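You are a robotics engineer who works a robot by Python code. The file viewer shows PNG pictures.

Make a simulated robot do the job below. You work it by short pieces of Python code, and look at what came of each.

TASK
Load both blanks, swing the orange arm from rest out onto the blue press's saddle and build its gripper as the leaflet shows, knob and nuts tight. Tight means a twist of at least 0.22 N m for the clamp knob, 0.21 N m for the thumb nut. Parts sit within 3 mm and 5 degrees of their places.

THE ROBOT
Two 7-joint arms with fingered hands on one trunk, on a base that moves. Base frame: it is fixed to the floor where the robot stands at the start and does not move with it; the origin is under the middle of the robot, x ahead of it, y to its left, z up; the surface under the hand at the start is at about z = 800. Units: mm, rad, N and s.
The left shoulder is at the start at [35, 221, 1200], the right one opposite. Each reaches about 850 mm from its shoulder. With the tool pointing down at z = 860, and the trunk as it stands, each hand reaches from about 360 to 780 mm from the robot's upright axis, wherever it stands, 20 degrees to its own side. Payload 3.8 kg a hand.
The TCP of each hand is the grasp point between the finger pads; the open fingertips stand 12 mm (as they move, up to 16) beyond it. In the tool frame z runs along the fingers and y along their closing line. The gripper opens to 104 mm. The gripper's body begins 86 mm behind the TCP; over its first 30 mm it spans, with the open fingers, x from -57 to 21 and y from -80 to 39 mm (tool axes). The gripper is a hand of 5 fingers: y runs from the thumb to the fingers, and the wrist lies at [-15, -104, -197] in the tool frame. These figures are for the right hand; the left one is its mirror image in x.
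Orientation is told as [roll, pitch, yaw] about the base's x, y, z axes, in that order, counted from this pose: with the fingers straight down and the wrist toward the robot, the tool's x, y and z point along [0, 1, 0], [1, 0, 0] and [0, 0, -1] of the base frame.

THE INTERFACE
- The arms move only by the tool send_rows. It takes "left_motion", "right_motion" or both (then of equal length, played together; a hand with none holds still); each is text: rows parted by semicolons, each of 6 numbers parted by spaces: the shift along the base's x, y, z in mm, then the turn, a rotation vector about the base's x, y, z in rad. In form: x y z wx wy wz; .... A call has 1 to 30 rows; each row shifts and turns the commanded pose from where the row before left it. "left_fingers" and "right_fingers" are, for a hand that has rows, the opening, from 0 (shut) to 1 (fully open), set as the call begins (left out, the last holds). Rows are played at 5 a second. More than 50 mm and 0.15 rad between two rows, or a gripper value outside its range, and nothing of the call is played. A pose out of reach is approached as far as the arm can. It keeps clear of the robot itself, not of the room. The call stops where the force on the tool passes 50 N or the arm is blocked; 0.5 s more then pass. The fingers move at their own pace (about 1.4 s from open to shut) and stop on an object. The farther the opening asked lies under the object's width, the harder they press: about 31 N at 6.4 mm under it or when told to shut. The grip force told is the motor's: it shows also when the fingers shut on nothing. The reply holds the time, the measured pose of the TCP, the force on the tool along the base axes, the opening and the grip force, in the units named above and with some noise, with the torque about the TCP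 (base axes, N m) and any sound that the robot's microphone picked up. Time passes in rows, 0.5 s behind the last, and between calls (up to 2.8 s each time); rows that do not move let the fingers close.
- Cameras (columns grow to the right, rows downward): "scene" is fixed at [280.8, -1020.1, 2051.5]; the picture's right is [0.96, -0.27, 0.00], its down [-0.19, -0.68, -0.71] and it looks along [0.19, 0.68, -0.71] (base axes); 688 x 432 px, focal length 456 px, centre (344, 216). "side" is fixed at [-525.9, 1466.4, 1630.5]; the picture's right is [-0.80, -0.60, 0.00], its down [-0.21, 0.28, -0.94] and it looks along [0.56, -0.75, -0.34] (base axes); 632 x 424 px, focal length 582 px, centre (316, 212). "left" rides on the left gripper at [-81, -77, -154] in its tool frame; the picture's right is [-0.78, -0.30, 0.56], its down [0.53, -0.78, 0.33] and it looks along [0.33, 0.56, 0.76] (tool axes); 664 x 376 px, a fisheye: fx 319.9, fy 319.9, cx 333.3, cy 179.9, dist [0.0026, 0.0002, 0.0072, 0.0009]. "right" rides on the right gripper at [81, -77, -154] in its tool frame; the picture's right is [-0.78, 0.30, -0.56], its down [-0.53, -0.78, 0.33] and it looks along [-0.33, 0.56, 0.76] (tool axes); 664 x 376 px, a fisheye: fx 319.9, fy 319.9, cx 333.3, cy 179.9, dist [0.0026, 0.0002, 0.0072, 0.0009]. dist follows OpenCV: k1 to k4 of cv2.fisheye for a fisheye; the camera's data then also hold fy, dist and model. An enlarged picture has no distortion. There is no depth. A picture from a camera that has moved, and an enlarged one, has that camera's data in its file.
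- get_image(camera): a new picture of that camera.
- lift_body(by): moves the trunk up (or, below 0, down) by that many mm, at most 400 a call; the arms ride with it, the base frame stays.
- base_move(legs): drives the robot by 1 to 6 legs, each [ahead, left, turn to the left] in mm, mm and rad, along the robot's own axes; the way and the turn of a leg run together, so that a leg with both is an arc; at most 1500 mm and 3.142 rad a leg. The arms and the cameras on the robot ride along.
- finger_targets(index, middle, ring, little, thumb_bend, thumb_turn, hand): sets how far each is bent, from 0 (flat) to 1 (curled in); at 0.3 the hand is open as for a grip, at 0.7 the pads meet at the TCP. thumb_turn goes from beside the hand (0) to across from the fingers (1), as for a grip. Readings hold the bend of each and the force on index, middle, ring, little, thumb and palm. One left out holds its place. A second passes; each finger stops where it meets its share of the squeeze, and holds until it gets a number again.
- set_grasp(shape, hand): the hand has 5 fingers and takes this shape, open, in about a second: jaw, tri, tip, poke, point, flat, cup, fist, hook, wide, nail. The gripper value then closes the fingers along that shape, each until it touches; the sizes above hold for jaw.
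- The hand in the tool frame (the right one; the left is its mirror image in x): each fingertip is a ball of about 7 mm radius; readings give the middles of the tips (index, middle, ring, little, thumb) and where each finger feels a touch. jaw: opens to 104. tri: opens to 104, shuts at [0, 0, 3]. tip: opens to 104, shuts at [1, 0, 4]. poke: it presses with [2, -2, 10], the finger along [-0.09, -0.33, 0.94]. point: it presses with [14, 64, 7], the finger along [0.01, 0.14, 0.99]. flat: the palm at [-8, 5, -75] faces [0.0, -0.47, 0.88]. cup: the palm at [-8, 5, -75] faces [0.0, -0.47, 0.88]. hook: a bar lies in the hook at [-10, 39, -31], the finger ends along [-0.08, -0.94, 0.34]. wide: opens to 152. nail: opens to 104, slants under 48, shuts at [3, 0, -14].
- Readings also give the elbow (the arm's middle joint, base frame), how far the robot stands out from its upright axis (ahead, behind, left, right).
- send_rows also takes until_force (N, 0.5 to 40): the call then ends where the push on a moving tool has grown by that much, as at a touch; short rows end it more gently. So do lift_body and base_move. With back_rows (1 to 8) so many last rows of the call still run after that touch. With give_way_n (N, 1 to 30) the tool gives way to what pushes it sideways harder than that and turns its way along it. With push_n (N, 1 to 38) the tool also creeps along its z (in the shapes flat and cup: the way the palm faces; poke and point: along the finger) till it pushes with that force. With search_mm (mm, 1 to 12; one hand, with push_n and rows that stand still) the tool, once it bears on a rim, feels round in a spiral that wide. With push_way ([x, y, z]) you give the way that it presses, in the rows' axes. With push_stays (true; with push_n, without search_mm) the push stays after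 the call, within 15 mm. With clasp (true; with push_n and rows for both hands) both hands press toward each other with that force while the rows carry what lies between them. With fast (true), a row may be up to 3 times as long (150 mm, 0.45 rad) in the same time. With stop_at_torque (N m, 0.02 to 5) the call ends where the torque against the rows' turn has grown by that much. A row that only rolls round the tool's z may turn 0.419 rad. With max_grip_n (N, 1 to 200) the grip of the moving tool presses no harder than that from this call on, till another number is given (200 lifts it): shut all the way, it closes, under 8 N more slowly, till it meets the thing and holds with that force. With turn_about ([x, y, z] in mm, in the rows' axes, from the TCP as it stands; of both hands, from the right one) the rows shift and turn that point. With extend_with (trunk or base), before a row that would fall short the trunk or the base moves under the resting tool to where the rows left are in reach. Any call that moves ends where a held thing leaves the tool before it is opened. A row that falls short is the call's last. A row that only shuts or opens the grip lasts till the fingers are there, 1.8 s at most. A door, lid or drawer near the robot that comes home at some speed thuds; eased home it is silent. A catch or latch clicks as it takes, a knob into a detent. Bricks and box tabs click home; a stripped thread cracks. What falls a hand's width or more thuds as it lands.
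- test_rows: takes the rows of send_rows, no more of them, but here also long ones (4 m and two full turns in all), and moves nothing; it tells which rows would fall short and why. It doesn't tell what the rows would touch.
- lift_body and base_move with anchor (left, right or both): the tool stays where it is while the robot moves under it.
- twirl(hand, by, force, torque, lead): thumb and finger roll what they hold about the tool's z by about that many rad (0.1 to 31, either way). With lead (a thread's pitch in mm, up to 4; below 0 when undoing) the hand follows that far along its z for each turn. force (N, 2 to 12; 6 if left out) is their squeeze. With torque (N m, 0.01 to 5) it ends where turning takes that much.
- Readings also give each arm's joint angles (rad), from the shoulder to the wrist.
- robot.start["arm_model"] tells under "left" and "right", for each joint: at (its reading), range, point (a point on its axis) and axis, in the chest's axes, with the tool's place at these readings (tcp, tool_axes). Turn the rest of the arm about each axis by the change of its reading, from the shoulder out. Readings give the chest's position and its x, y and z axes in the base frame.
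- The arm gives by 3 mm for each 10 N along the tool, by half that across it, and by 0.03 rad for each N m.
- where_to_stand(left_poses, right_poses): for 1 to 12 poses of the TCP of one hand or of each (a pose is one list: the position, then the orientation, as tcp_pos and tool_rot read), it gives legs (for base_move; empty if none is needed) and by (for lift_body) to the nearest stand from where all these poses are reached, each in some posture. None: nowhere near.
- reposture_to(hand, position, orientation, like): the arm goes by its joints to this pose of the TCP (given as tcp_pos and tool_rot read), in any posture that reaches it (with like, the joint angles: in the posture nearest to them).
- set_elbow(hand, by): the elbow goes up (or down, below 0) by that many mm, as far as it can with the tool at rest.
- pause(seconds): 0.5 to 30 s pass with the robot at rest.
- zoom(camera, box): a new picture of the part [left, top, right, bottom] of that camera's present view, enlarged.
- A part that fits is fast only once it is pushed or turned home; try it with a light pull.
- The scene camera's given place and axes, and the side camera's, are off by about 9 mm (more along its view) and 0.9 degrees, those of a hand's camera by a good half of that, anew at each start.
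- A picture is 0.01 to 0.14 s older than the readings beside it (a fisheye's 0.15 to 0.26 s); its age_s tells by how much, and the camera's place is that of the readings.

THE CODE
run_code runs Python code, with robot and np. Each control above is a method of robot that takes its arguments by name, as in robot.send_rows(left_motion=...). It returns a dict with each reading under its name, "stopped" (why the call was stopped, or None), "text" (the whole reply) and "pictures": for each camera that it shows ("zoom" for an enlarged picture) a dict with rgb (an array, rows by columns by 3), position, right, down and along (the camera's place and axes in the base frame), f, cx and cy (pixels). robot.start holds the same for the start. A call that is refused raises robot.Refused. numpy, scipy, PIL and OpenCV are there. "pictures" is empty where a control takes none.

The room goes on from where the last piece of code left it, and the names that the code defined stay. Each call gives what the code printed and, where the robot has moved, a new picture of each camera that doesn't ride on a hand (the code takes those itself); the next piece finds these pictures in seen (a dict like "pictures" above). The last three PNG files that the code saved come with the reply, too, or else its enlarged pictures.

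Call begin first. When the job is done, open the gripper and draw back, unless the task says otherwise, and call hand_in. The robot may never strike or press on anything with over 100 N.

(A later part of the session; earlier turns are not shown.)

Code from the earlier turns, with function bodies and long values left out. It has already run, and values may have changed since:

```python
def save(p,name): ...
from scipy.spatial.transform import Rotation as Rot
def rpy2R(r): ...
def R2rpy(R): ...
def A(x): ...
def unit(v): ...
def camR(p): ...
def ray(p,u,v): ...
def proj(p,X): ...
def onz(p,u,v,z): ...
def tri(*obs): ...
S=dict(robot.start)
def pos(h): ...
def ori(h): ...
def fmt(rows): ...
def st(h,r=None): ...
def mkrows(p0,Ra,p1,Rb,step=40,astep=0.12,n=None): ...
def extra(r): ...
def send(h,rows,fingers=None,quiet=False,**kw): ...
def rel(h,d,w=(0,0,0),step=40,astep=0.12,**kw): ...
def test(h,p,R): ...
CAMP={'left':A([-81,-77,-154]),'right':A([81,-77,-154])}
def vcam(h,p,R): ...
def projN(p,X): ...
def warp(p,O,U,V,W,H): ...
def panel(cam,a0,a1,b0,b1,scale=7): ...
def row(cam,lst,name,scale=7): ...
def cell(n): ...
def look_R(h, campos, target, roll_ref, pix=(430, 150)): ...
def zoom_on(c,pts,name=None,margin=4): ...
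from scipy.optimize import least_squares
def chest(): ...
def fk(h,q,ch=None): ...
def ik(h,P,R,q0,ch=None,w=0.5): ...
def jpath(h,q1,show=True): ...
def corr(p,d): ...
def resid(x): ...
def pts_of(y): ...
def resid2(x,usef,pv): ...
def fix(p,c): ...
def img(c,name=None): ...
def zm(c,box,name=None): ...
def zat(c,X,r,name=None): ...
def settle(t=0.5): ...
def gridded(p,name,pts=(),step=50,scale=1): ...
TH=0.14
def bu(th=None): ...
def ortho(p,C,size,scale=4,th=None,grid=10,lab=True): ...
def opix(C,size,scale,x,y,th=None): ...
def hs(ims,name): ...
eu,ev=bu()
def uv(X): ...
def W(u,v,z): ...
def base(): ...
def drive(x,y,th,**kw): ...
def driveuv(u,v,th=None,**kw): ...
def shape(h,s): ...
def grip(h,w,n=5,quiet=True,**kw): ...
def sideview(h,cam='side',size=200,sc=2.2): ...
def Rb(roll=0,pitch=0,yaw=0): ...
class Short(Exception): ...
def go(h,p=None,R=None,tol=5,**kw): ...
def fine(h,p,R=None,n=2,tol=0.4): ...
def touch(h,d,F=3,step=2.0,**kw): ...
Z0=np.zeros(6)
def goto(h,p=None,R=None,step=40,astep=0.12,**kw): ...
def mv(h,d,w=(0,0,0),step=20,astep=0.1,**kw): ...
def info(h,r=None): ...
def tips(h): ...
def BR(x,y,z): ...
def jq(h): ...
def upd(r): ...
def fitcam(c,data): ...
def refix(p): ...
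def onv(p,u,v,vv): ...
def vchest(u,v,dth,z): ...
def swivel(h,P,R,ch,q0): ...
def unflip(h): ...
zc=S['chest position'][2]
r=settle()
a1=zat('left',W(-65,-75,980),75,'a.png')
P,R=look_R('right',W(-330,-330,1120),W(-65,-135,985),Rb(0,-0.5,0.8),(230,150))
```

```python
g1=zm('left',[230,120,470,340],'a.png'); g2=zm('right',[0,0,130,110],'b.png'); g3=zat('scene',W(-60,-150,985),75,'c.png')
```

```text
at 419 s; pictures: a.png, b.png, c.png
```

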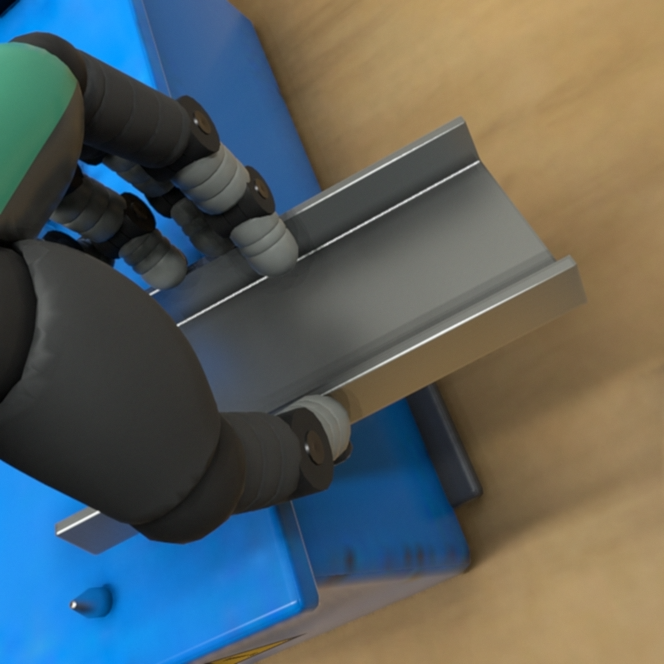

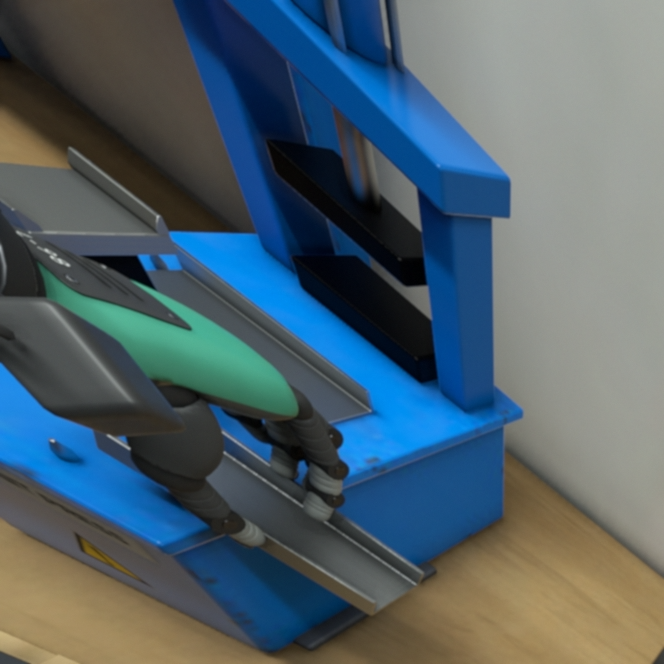

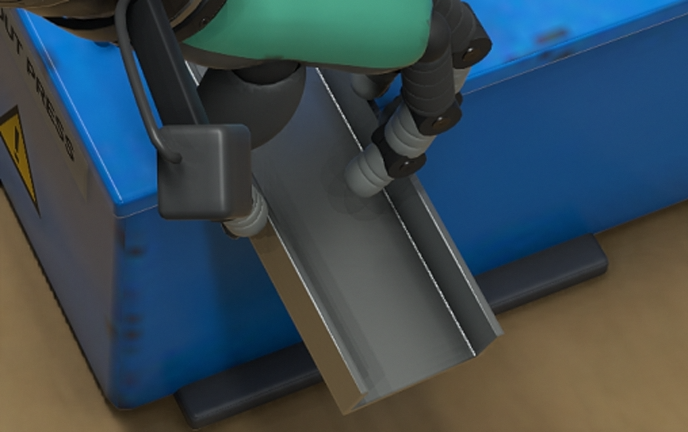

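```python
# blank frame: a across (far +), b along (+v), c up from bottom
cor={'far free top':((30,-70,18),(463,117)),'near free top':((-30,-70,18),(577,264)),'near free bot':((-30,-70,0),(586,302)),'near lead top':((-30,70,18),(56,534)),'near lead bot':((-30,70,0),(95,555)),'far free floor':((27,-70,3),(479,161))}
cor2={'far free top':((30,-70,18),(425,572)),'near free bot':((-30,-70,0),(371,615)),'near lead top':((-30,70,18),(95,431)),'near lead bot':((-30,70,0),(97,449))}
def bl(x,pt): return W(*x[:3])+Rot.from_euler('z',TH).as_matrix()@Rot.from_rotvec(x[3:6]).as_matrix()@A(pt)
def f(x): return np.r_[np.concatenate([proj(g1,bl(x,a))-A(b) for a,b in cor.values()]),0.3*np.concatenate([proj(g2,bl(x,a))-A(b) for a,b in cor2.values()])]
s=least_squares(f,[-60,-135,978,0,0,0]); print(s.x,s.fun.round(1))
for a in((-30,70,0),(30,70,0),(-30,30,0),(30,30,0),(30,10,18),(-30,-10,18),(30,-70,0),(-30,-70,0)): print(a,uv(bl(s.x,a)))
for t in S['left_fingertips']: print(uv(pos('left')+ori('left')@A(t)))
```

```text
[ -63.228 -137.587  976.107    0.254    0.224    0.098] [-1.9  1.6  0.1 -1.1  1.8  2.4 -1.3 -1.3  1.4  0.5 -1.  -2.1  0.2  1.4  0.1  1.4 -0.2 -0.7  0.9  1.1]
(-30, 70, 0) [ -97.065  -73.859 1000.475]
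(30, 70, 0) [-38.832 -66.441 988.07 ]
(-30, 30, 0) [ -94.368 -112.394  990.095]
(30, 30, 0) [ -36.135 -104.976  977.69 ]
(30, 10, 18) [ -30.623 -128.527  989.48 ]
(-30, -10, 18) [ -87.508 -155.212  996.694]
(30, -70, 0) [ -29.391 -201.315  951.738]
(-30, -70, 0) [ -87.624 -208.733  964.143]
[ -51.414 -148.831  998.646]
[ -28.978 -131.77   995.983]
[ -30.473 -114.475  998.677]
[ -24.749  -99.396 1012.202]
[ -91.49  -146.045  997.52 ]
at 419 s; pictures: none, as the robot has not moved
```

```python
xb=s.x.copy()
ea=bl(xb,(1,0,0))-bl(xb,(0,0,0)); eb=bl(xb,(0,1,0))-bl(xb,(0,0,0)); ec=bl(xb,(0,0,1))-bl(xb,(0,0,0))
al=0.58
tz=eb*np.cos(al)-ec*np.sin(al); Rg=np.c_[np.cross(ea,tz),ea,tz]
Pg=bl(xb,(0,-60,9))-3.5*tz
print(uv(Pg),R2rpy(Rg),'cam',uv(Pg+Rg@CAMP['right']),'leftcam',uv(pos('left')+ori('left')@CAMP['left']))
Pp=Pg-eb*70
rows=mkrows(pos('right'),ori('right'),Pp,Rg,40,0.13)+mkrows(Pp,Rg,Pg,Rg,15)
print(len(rows),robot.test_rows(right_motion=fmt(rows))['text'])
q=A(S['right_joint angles'])
for t in np.linspace(0.2,1,5):
    Pk=pos('right')+(Pp-pos('right'))*t; Rk=Rot.from_rotvec(Rot.from_matrix(Rg@ori('right').T).as_rotvec()*t).as_matrix()@ori('right')
    q,e=ik('right',Pk,Rk,q); pts=fk('right',q)[2]; print(q.round(2),round(e,1),uv(pts[3]).round(),uv(pts[5]).round(),uv(Pk+Rk@CAMP['right']).round())
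```

```text
[ -56.46  -200.808  970.076] [1.259 0.208 0.267] cam [ -90.312 -327.862 1107.615] leftcam [-144.067 -223.515 1153.046]
15 every row is in reach
right fingertips at the last pose, as now bent (base frame): [[621.0, -405.0, 957.0], [588.0, -467.0, 976.0], [586.0, -480.0, 964.0], [585.0, -491.0, 956.0], [532.0, -430.0, 978.0]]
[ 0.67  0.65 -0.28  1.88  0.82 -1.62  0.58] 0.0 [-487. -633. 1143.] [-245. -519. 1334.] [-219. -415. 1314.]
[ 0.59  0.52 -0.26  1.73  0.88 -1.45  0.58] 0.0 [-489. -601. 1115.] [-211. -517. 1270.] [-185. -412. 1275.]
[ 0.56  0.37 -0.24  1.51  0.97 -1.27  0.5 ] 0.0 [-488. -564. 1094.] [-179. -511. 1195.] [-151. -410. 1224.]
[ 0.58  0.21 -0.19  1.19  1.11 -1.12  0.32] 0.0 [-476. -519. 1088.] [-148. -496. 1110.] [-118. -405. 1162.]
[ 0.78  0.03 -0.05  0.57  1.33 -1.03 -0.07] 0.0 [-431. -470. 1124.] [-119. -471. 1019.] [ -86. -395. 1089.]
at 419 s; pictures: scene, side
```

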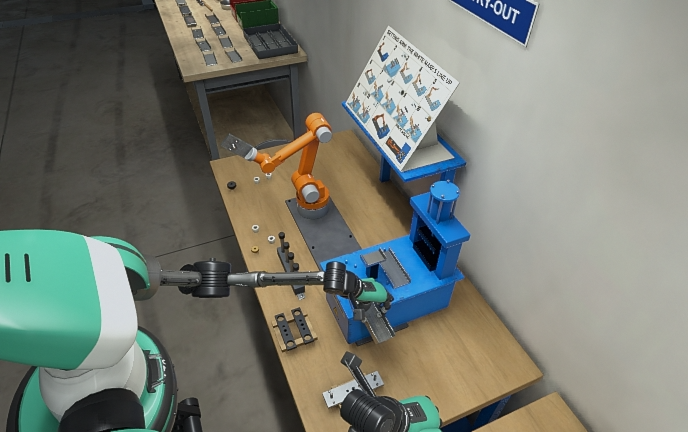

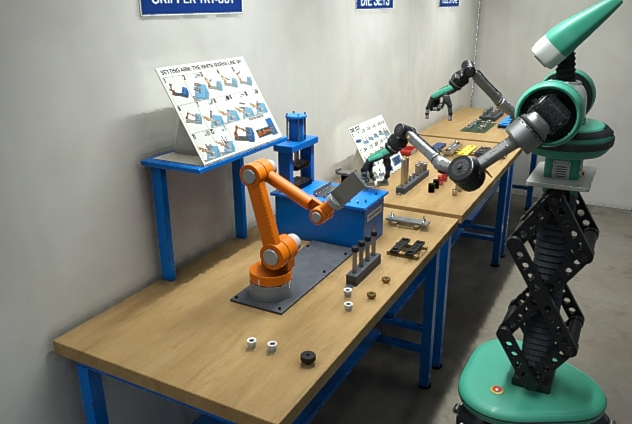

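```python
Pp=Pg-tz*45
r=send('right',mkrows(pos('right'),ori('right'),Pp,Rg,35,0.11)+[Z0],fingers=86/104,quiet=True); info('right',r); info('left',r); tips('left')
g1=zm('left',[230,120,470,340],'a.png'); g2=zat('right',Pg,80,'b.png')
gridded(g1,'a.png',[bl(xb,a) for a,b in cor.values()]); gridded(g2,'b.png',[bl(xb,a) for a,b in cor.values()]+[Pg])
```

```text
right uv [ -46.4 -241.6  981.8] rpy [1.259 0.206 0.269] F [ 0.2  0.5 -0.7] M [ 0.02 -0.04  0.01] w 86.1 g 0.1 ff [0.1, 0.0, 0.1, 0.1, 0.0, 0.0] 
left uv [ -65.5 -142.3  999.8] rpy [ 0.001 -0.005  0.136] F [-0.1 -3.1  2.5] M [ 0.11 -0.18 -0.03] w 38.7 g 22.4 ff [0.0, 12.4, 5.9, 0.0, 18.1, 0.1] 
  tips [[-6.1, 10.3, 0.1], [9.7, 36.1, 5.1], [26.9, 35.0, 1.4], [43.1, 40.6, -11.7], [0.1, -26.9, 3.1]] touch [None, [12.8, 36.6, 13.5], [26.9, 34.9, 6.9], None, [0.0, -21.5, 4.3]]
at 422 s; pictures: scene, side, a.png, b.png
```

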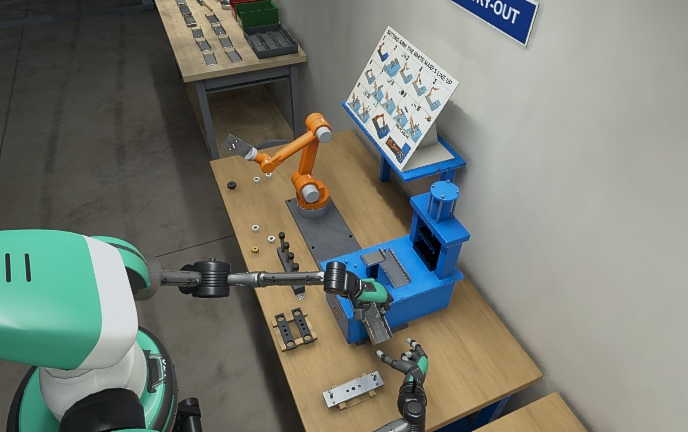

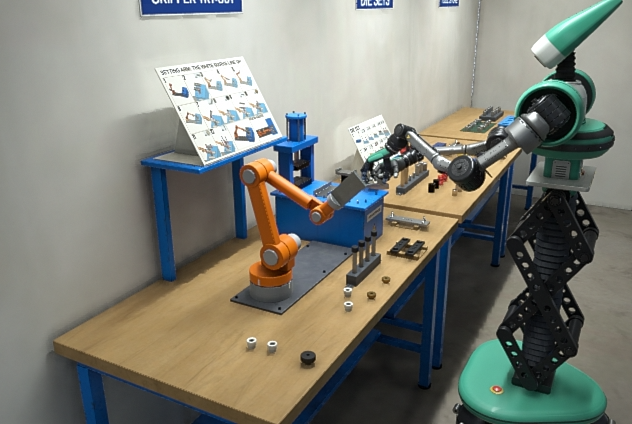

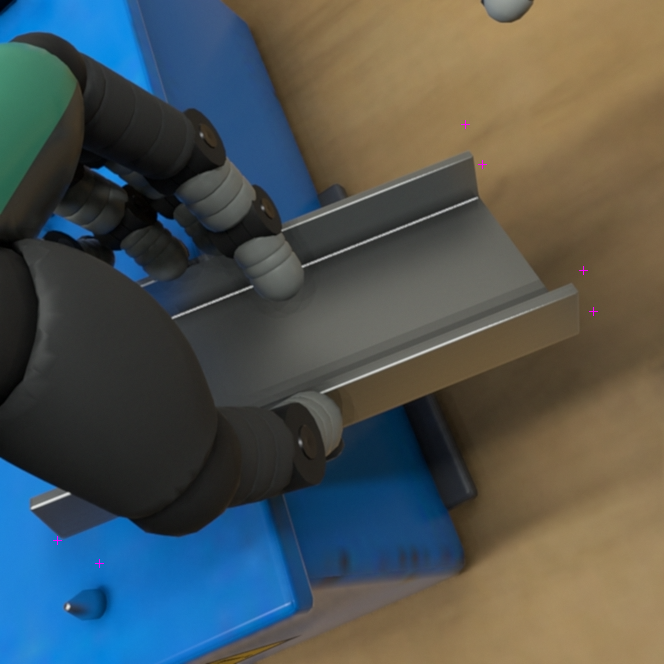

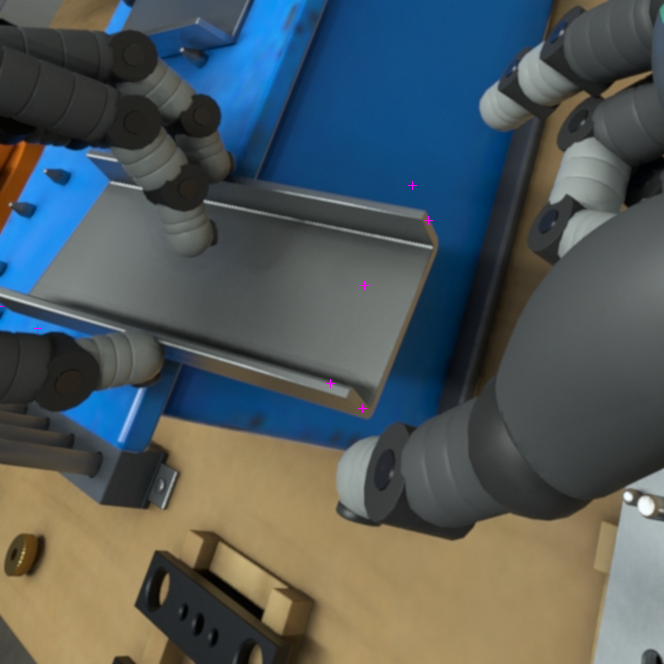

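```python
cor={'far free top':((30,-70,18),(472,152)),'near free top':((-30,-70,18),(578,291)),'near free bot':((-30,-70,0),(579,335)),'near lead top':((-30,70,18),(30,508)),'near lead bot':((-30,70,0),(62,538)),'far free floor':((27,-70,3),(478,197))}
cor2={'far free top':((30,-70,18),(427,210)),'far free bot':((30,-70,0),(439,246)),'near free top':((-30,-70,18),(346,399)),'near free bot':((-30,-70,0),(372,418)),'far lead top':((30,70,18),(88,150))}
def f2(x,w1,w2): return np.r_[w1*np.concatenate([proj(g1,bl(x,a))-A(b) for a,b in cor.values()]),w2*np.concatenate([proj(g2,bl(x,a))-A(b) for a,b in cor2.values()])]
for w in((1,0.01),(0.01,1),(1,1)):
    s=least_squares(f2,xb,args=w); print(w,s.x,np.abs(s.fun).max().round(1),uv(bl(s.x,(0,-60,9))))
```

```text
(1, 0.01) [ -61.239 -133.977  975.539    0.415    0.279    0.078] 2.5 [ -57.612 -192.223  958.95 ]
(0.01, 1) [ -64.425 -132.68   973.904    0.414    0.28     0.089] 4.0 [ -60.109 -190.876  957.305]
(1, 1) [ -62.627 -134.352  975.918    0.413    0.297    0.08 ] 7.8 [ -58.911 -192.608  959.383]
at 422 s; pictures: none, as the robot has not moved
```

```python
xb=A([-63.5,-133,975.0,0.46,0.30,0.08])
ea=bl(xb,(1,0,0))-bl(xb,(0,0,0)); eb=bl(xb,(0,1,0))-bl(xb,(0,0,0)); ec=bl(xb,(0,0,1))-bl(xb,(0,0,0))
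tz=unit(Rg[:,2]-ea*(Rg[:,2]@ea)); Rg2=np.c_[np.cross(ea,tz),ea,tz]
Pg=bl(xb,(0,-56,8))-3.5*tz
r=send('right',mkrows(pos('right'),ori('right'),Pg,Rg2,n=3),fingers=78/104,quiet=True); info('right',r)
r=grip('right',0,4,max_grip_n=14); info('right',r); tips('right'); info('left',r); tips('left')
g1=zm('left',[230,120,470,340],'a.png'); g2=zat('right',Pg+eb*30,80,'b.png')
```

```text
right uv [ -59.8 -188.2  959.4] rpy [1.266 0.271 0.287] F [ 0.7  0.1 -0.6] M [0.02 0.01 0.  ] w 75.2 g 0.1 ff [0.1, 0.1, 0.0, 0.0, 0.0, 0.1] 
right uv [ -58.7 -189.3  960.6] rpy [1.265 0.271 0.284] F [ 0.82  0.32 -0.01] M [-0.07  0.1  -0.01] w 53.4 g 14.0 ff [15.8, 0.0, 0.0, 0.0, 11.4, 0.0] 
  tips [[-0.7, 34.9, 4.2], [-9.6, -2.9, -56.9], [-24.9, -5.7, -63.9], [-35.3, -6.9, -70.0], [0.6, -33.2, 3.7]] touch [[-0.5, 31.5, 4.3], None, None, None, [0.9, -29.5, 3.1]]
left uv [ -65.5 -144.  1000.8] rpy [-0.001 -0.001  0.132] F [-0.64 -3.54  3.8 ] M [ 0.14 -0.08 -0.17] w 34.4 g 22.3 ff [0.0, 0.0, 9.8, 0.1, 13.6, 0.1] 
  tips [[-6.1, 10.3, 0.1], [10.0, 19.2, 0.0], [28.5, 37.3, 0.9], [43.1, 40.6, -11.7], [1.4, -24.2, 1.9]] touch [None, None, [27.0, 37.8, 7.3], None, [2.2, -19.4, 3.0]]
at 425 s; pictures: scene, side, a.png, b.png
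```

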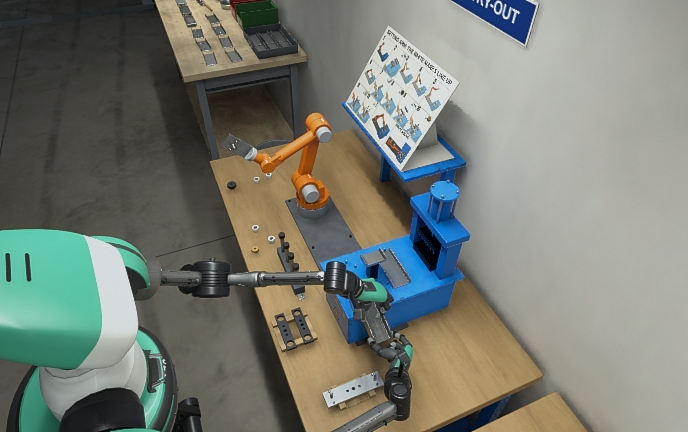

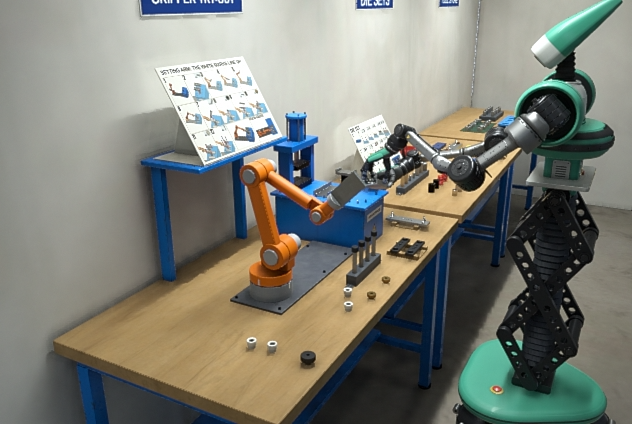

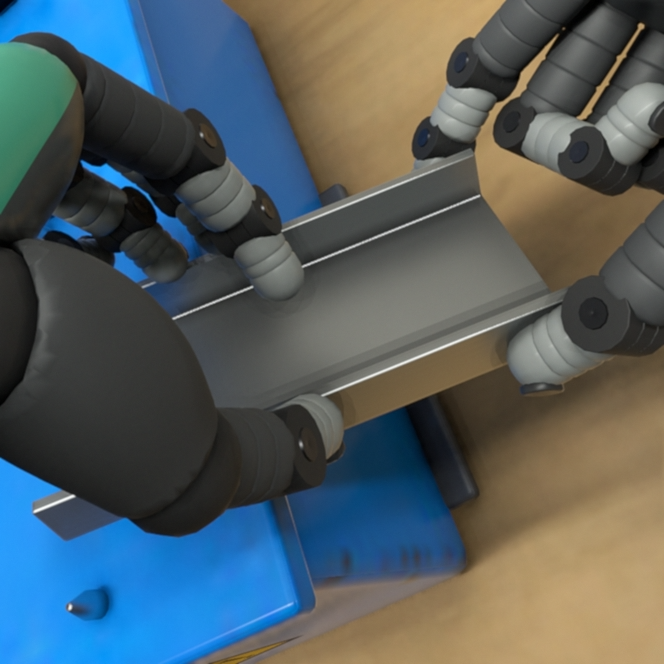

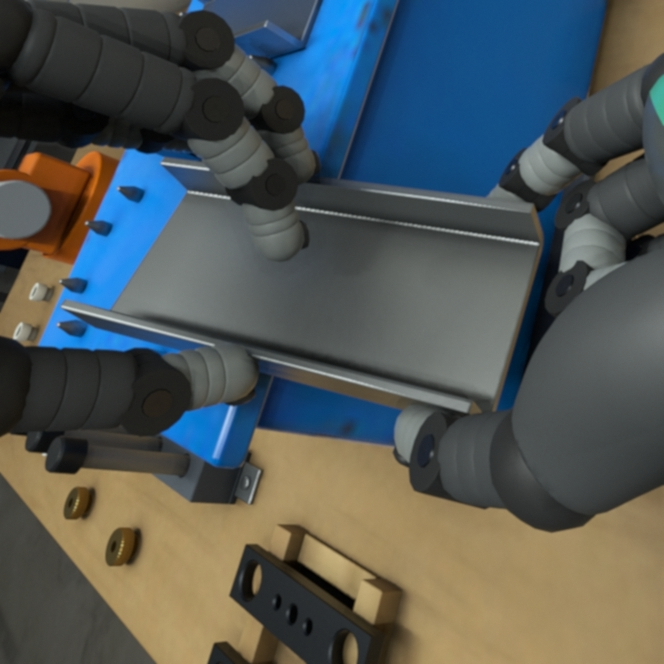

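```python
r=grip('left',80,3); info('left',r); info('right',r); tips('right')
r=send('left',[np.r_[0,0,12,0,0,0]]*3,quiet=True); info('left',r); info('right',r); tips('right')
g1=zat('left',Pg+eb*50,90,'a.png'); g2=zat('right',Pg+eb*30,80,'b.png')
```

```text
left uv [ -65.7 -142.5 1000.6] rpy [-0.001 -0.001  0.132] F [-2.17 -0.53  0.78] M [-0.01 -0.05 -0.03] w 80.2 g 0.2 ff [0.1, 0.0, 0.1, 0.0, 0.1, 0.0] 
right uv [ -58.8 -189.5  959.1] rpy [1.266 0.269 0.285] F [ 2.43 -0.42  0.05] M [ 0.04 -0.05  0.02] w 53.3 g 14.0 ff [13.1, 0.1, 0.0, 0.0, 13.7, 0.0] 
  tips [[0.1, 33.1, 3.1], [-8.5, -2.9, -57.8], [-25.0, -4.0, -64.5], [-36.9, -5.7, -69.3], [-1.6, -35.7, 2.9]] touch [[1.5, 29.0, 3.7], None, None, None, [-0.5, -31.3, 2.8]]
left uv [ -65.5 -142.1 1032.8] rpy [ 0.003 -0.003  0.141] F [-0.5 -0.6  0.3] M [ 0.02  0.   -0.01] w 80.2 g 0.0 ff [0.0, 0.0, 0.0, 0.0, 0.0, 0.1] 
right uv [ -58.9 -189.3  959.2] rpy [1.264 0.269 0.287] F [-0.5  0.2  0.3] M [ 0.03 -0.1   0.02] w 53.3 g 14.1 ff [12.8, 0.0, 0.0, 0.0, 13.3, 0.0] 
  tips [[0.1, 33.1, 3.1], [-8.5, -2.9, -57.8], [-25.0, -4.0, -64.5], [-36.9, -5.7, -69.3], [-0.2, -35.9, 3.4]] touch [[1.0, 28.3, 4.2], None, None, None, [-0.3, -31.1, 2.6]]
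at 430 s; pictures: scene, side, a.png, b.png
```

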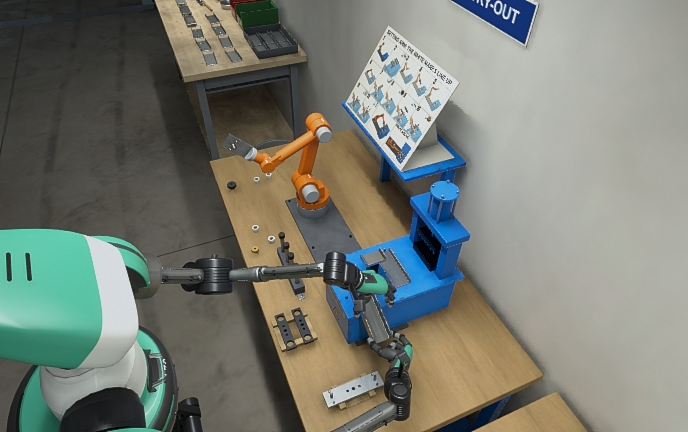

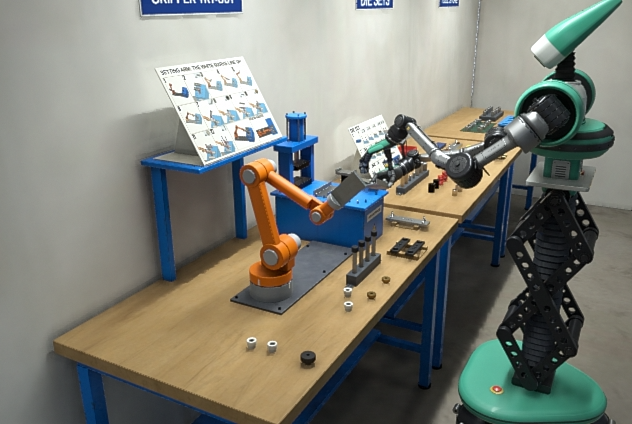

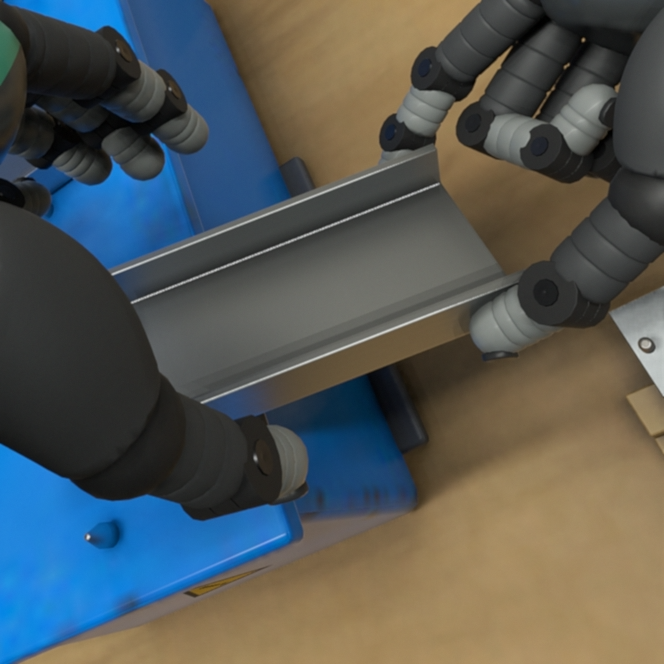

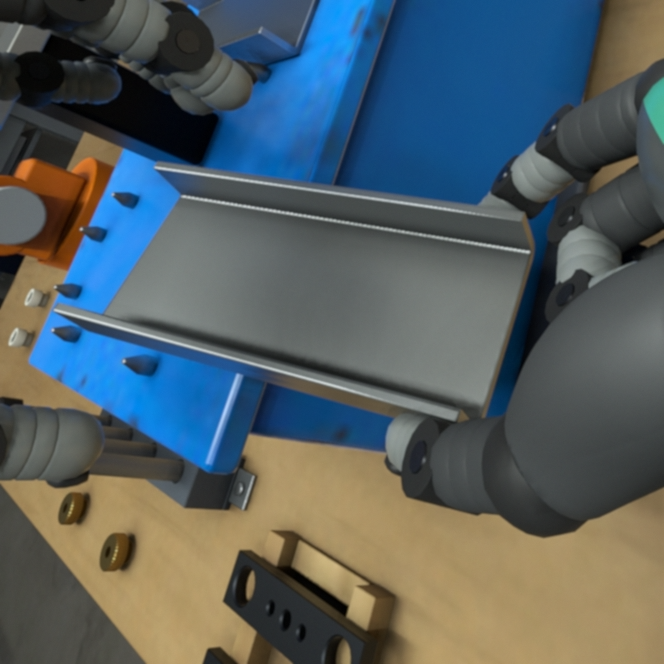

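```python
cor2={'far free top':((30,-70,18),(526,213)),'far free bot':((30,-70,0),(535,253)),'near free top':((-30,-70,18),(458,421)),'far lead top':((30,70,18),(154,165)),'near lead top':((-30,70,18),(55,311)),'far lead floor':((27,70,3),(182,195)),'far free floor':((27,-70,3),(529,252))}
def fitblank(g,cs,x0):
    s=least_squares(lambda x: np.concatenate([proj(g,bl(x,a))-A(b) for a,b in cs.values()]),x0); print('blank',s.x,np.abs(s.fun).max().round(1)); return s.x
xb=fitblank(g2,cor2,xb)
def Tof(x): return Rot.from_euler('z',TH).as_matrix()@Rot.from_rotvec(x[3:6]).as_matrix(),W(*x[:3])
Rb0,pb0=Tof(xb); Rrel=Rb0.T@ori('right'); prel=Rb0.T@(pos('right')-pb0); print('tcp in blank',prel, 'edge contact',[uv(bl(xb,(30,b,0))).round(1) for b in(20,25,30,35)])
go('left',W(-130,40,1110),Rb(),step=40)
tips('right')
```

```text
blank [ -63.813 -130.818  972.553    0.399    0.263    0.068] 5.6
tcp in blank [  1.113 -59.125  11.381] edge contact [array([ -35.2, -108.9,  973.2]), array([ -35.2, -104.3,  975.2]), array([-35.3, -99.7, 977.1]), array([-35.4, -95.1, 979.1])]
left uv [-128.    41.1 1112.3] err [1.8 1.3 2.3] rpy [-0.003  0.004  0.141] F [-0.5 -0.2 -0.2] w 80.2  
  tips [[0.1, 33.1, 3.1], [-8.5, -2.9, -57.8], [-25.0, -4.0, -64.5], [-36.9, -5.7, -69.3], [1.0, -36.3, 3.5]] touch [[0.4, 29.2, 4.5], None, None, None, [1.5, -30.3, 3.2]]
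at 432 s; pictures: scene, side
```

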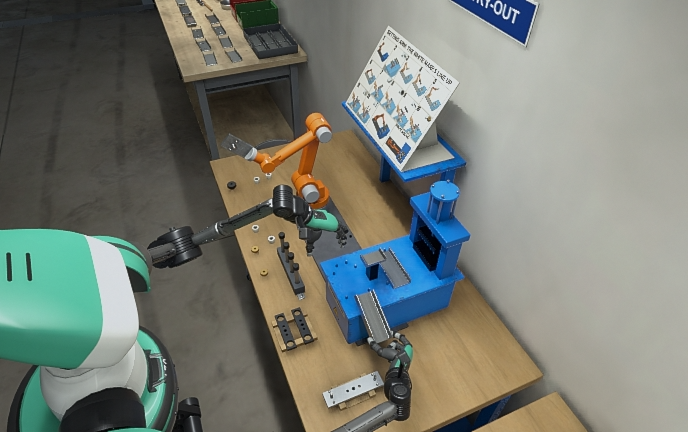

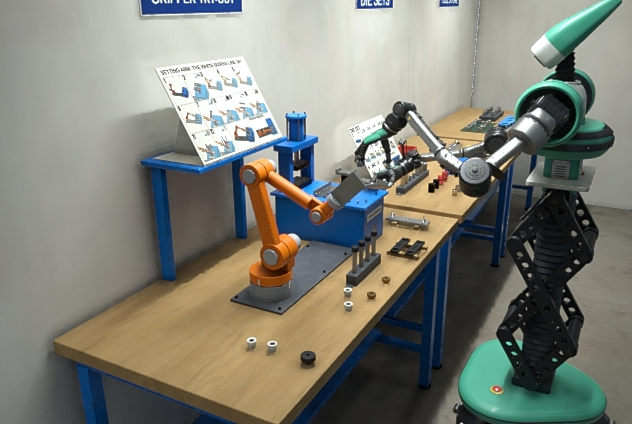

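```python
piv_b=A([30,26,0.]); piv0=bl(xb,piv_b); piv1=W(-34.5,-105.5,976)
rows=[];pp,RR=pos('right'),ori('right'); N=10
for k in range(1,N+1):
    t=k/N; rv=xb[3:6]*(1-t)+A([0.02,0,0])*t
    Rk=Rot.from_euler('z',TH).as_matrix()@Rot.from_rotvec(rv).as_matrix(); pk=piv0+(piv1-piv0)*t-Rk@piv_b
    P_=pk+Rk@prel; R_=Rk@Rrel; rows.append(np.r_[P_-pp,Rot.from_matrix(R_@RR.T).as_rotvec()]); pp,RR=P_,R_
print(uv(pp),R2rpy(RR))
r=send('right',rows+[Z0]*2,quiet=True); info('right',r); tips('right')
g2=zat('right',W(-65,-110,980),95,'a.png')
hs([ortho(g2,W(-65,-110,994),190,3.7),ortho(g2,W(-65,-110,976),190,3.7)],'b.png')
```

```text
[ -63.387 -190.836  985.676] [0.862 0.035 0.153]
right uv [ -65.2 -190.8  984.1] rpy [0.863 0.04  0.156] F [-0.03  0.21 -1.9 ] M [ 0.01 -0.05 -0.02] w 52.7 g 13.9 ff [13.2, 0.0, 0.0, 0.0, 13.1, 0.0] 
  tips [[-1.7, 33.4, 3.6], [-8.5, -2.9, -57.8], [-25.0, -4.0, -64.5], [-36.9, -5.7, -69.3], [0.5, -35.7, 2.4]] touch [[-0.7, 28.8, 4.2], None, None, None, [0.2, -30.8, 2.2]]
at 435 s; pictures: scene, side, a.png, b.png
```

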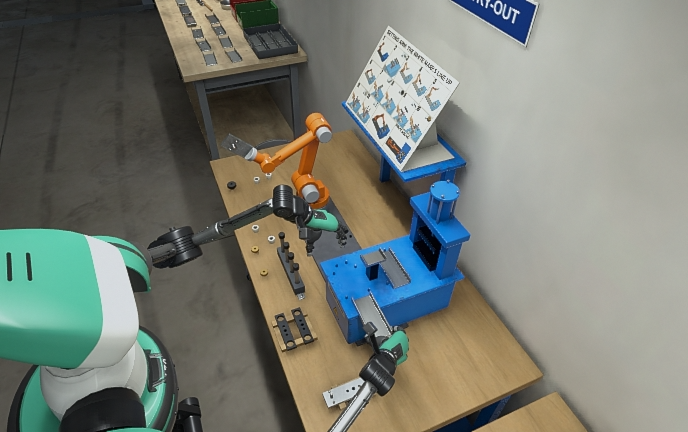

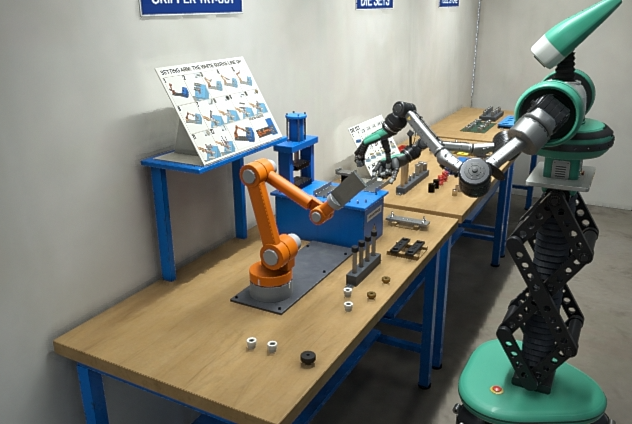

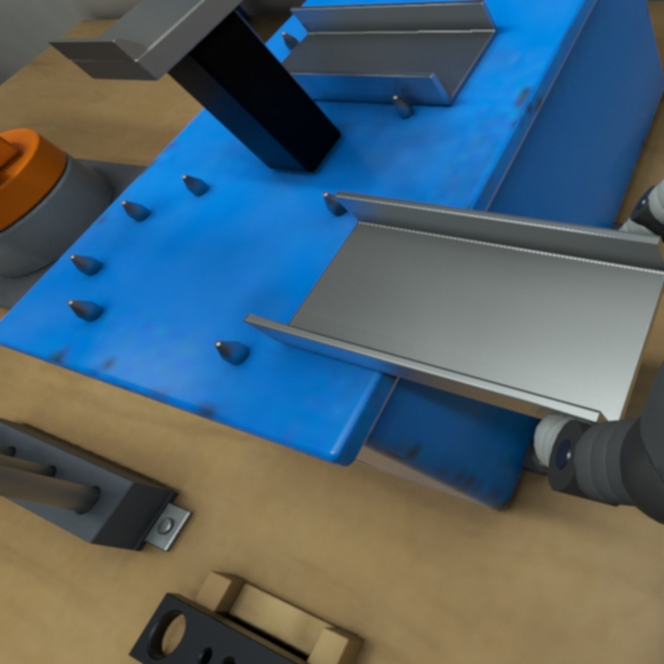

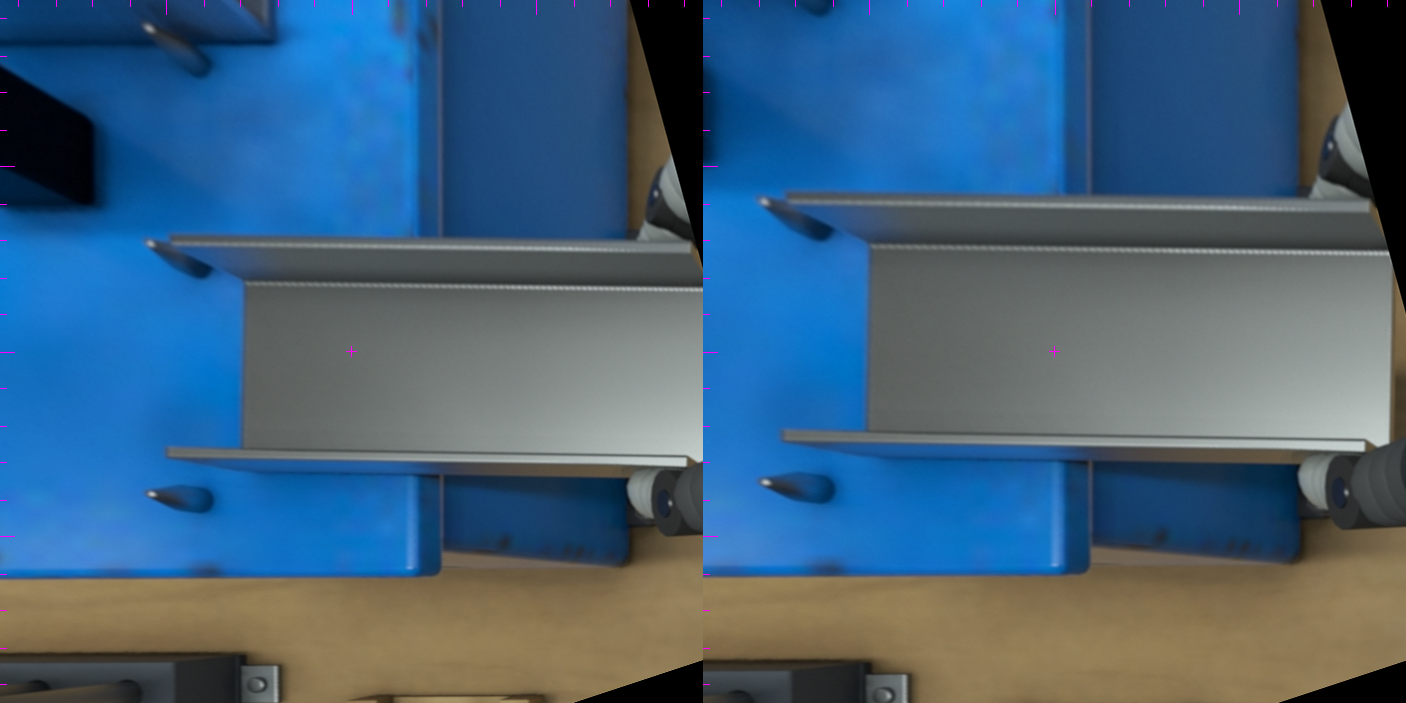

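```python
r=send('right',[np.r_[-0.3*eu+[0,0,1.5],0,0,0.016]]+[Z0],quiet=True)
r=touch('right',ev*68,5,step=3); r=settle(); info('right',r); tips('right')
g2=zat('right',W(-65,-50,980),100,'a.png')
hs([ortho(g2,W(-65,-40,994),190,3.7),ortho(g2,W(-65,-40,976),190,3.7)],'b.png')
```

```text
right touch uv [ -64.3 -125.4  987.8] F [ 0.2 -0.4 -1.7] M [0.01 0.02 0.01] ff [13.0, 0.0, 0.0, 0.0, 13.1, 0.0] None 
right uv [ -64.3 -125.4  988.1] rpy [0.864 0.037 0.175] F [-0.29  0.15 -1.85] M [ 0.01 -0.02 -0.02] w 53.5 g 14.5 ff [13.0, 0.0, 0.0, 0.0, 13.0, 0.0] 
  tips [[-0.2, 33.3, 4.1], [-8.5, -2.9, -57.8], [-25.0, -4.0, -64.5], [-36.9, -5.7, -69.3], [0.5, -35.7, 2.4]] touch [[0.0, 29.7, 3.9], None, None, None, [0.3, -31.5, 2.9]]
at 441 s; pictures: scene, side, a.png, b.png
```

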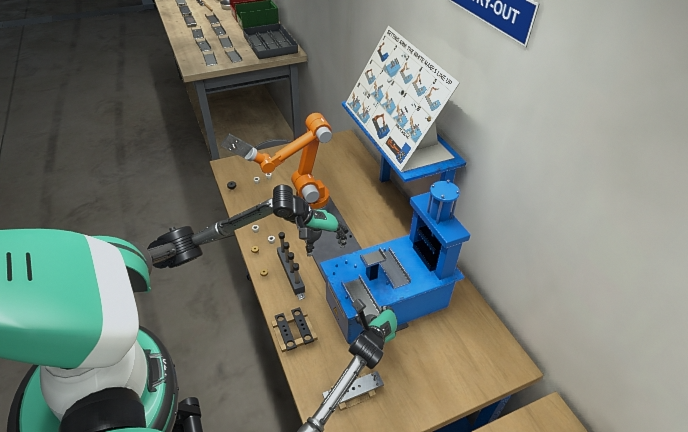

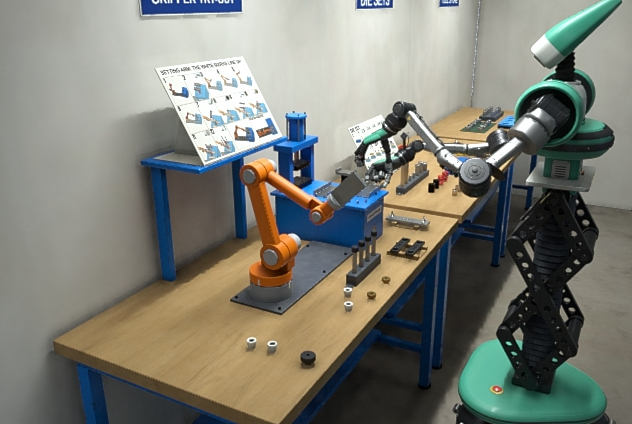

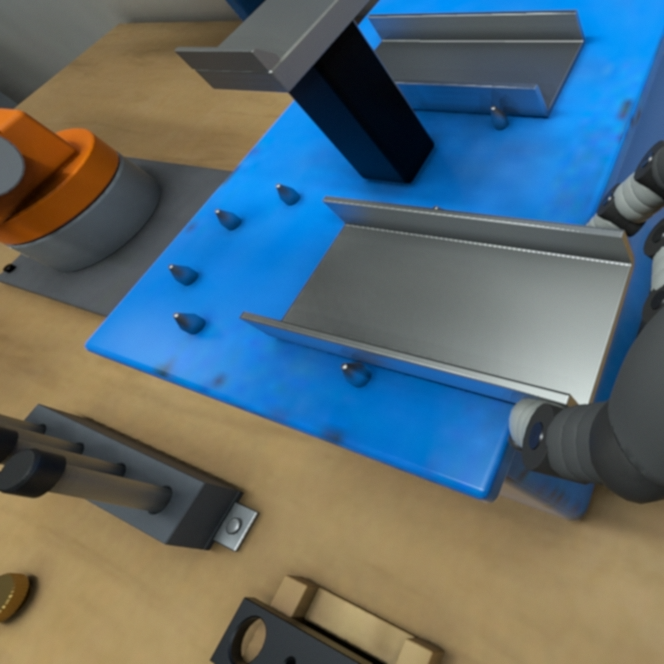

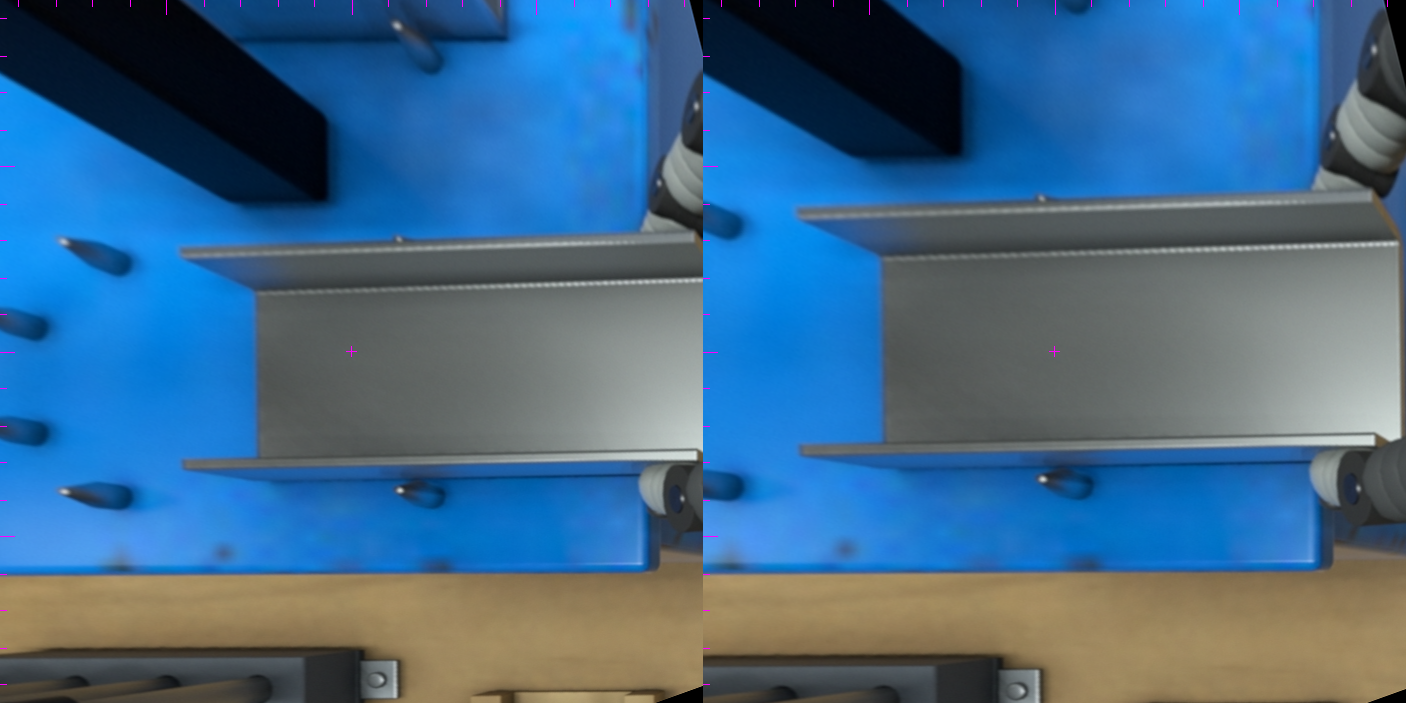

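```python
r=mv('right',-1.6*eu+A([0,0,-2.5]),[0,0,-0.025])
grip('right',80,4); info('right')
go('right',pos('right')+A([0,0,25])-ev*15,step=10)
go('right',W(-65,-135,1020),Rb(),step=15); settle(); jq('right')
g2=zat('right',W(-65,-65,980),95,'a.png')
hs([ortho(g2,W(-65,-65,994),190,3.7),ortho(g2,W(-65,-65,976),190,3.7)],'b.png')
```

```text
right uv [ -67.2 -123.   985.4] rpy [0.863 0.04  0.146] F [-0.26 -0.56 -1.5 ] M [-0.01  0.01  0.03] w 53.5 g 14.1 ff [13.1, 0.0, 0.0, 0.0, 13.0, 0.1] 
right uv [ -66.7 -123.6  985.1] rpy [0.863 0.04  0.146] F [0.6 0.8 0. ] M [-0.04 -0.02 -0.01] w 81.2 g 0.0 ff [0.1, 0.1, 0.0, 0.0, 0.0, 0.0] 
right uv [ -68.2 -138.3 1011.3] err [-1.5  0.1  1.2] rpy [0.863 0.04  0.146] F [-1.3  0.4 -0.9] w 81.2  
right uv [ -64.2 -135.5 1018.5] err [ 0.8 -0.4 -1.5] rpy [-0.002  0.002  0.146] F [-0.1 -1.4 -0.6] w 81.2  
   right q [1.18, -0.131, -1.185, 0.888, 0.457, -1.25, 0.991] elbow uv [-387. -396. 1212.] chest [-693. -240. 1316.]
at 448 s; pictures: scene, side, a.png, b.png
```

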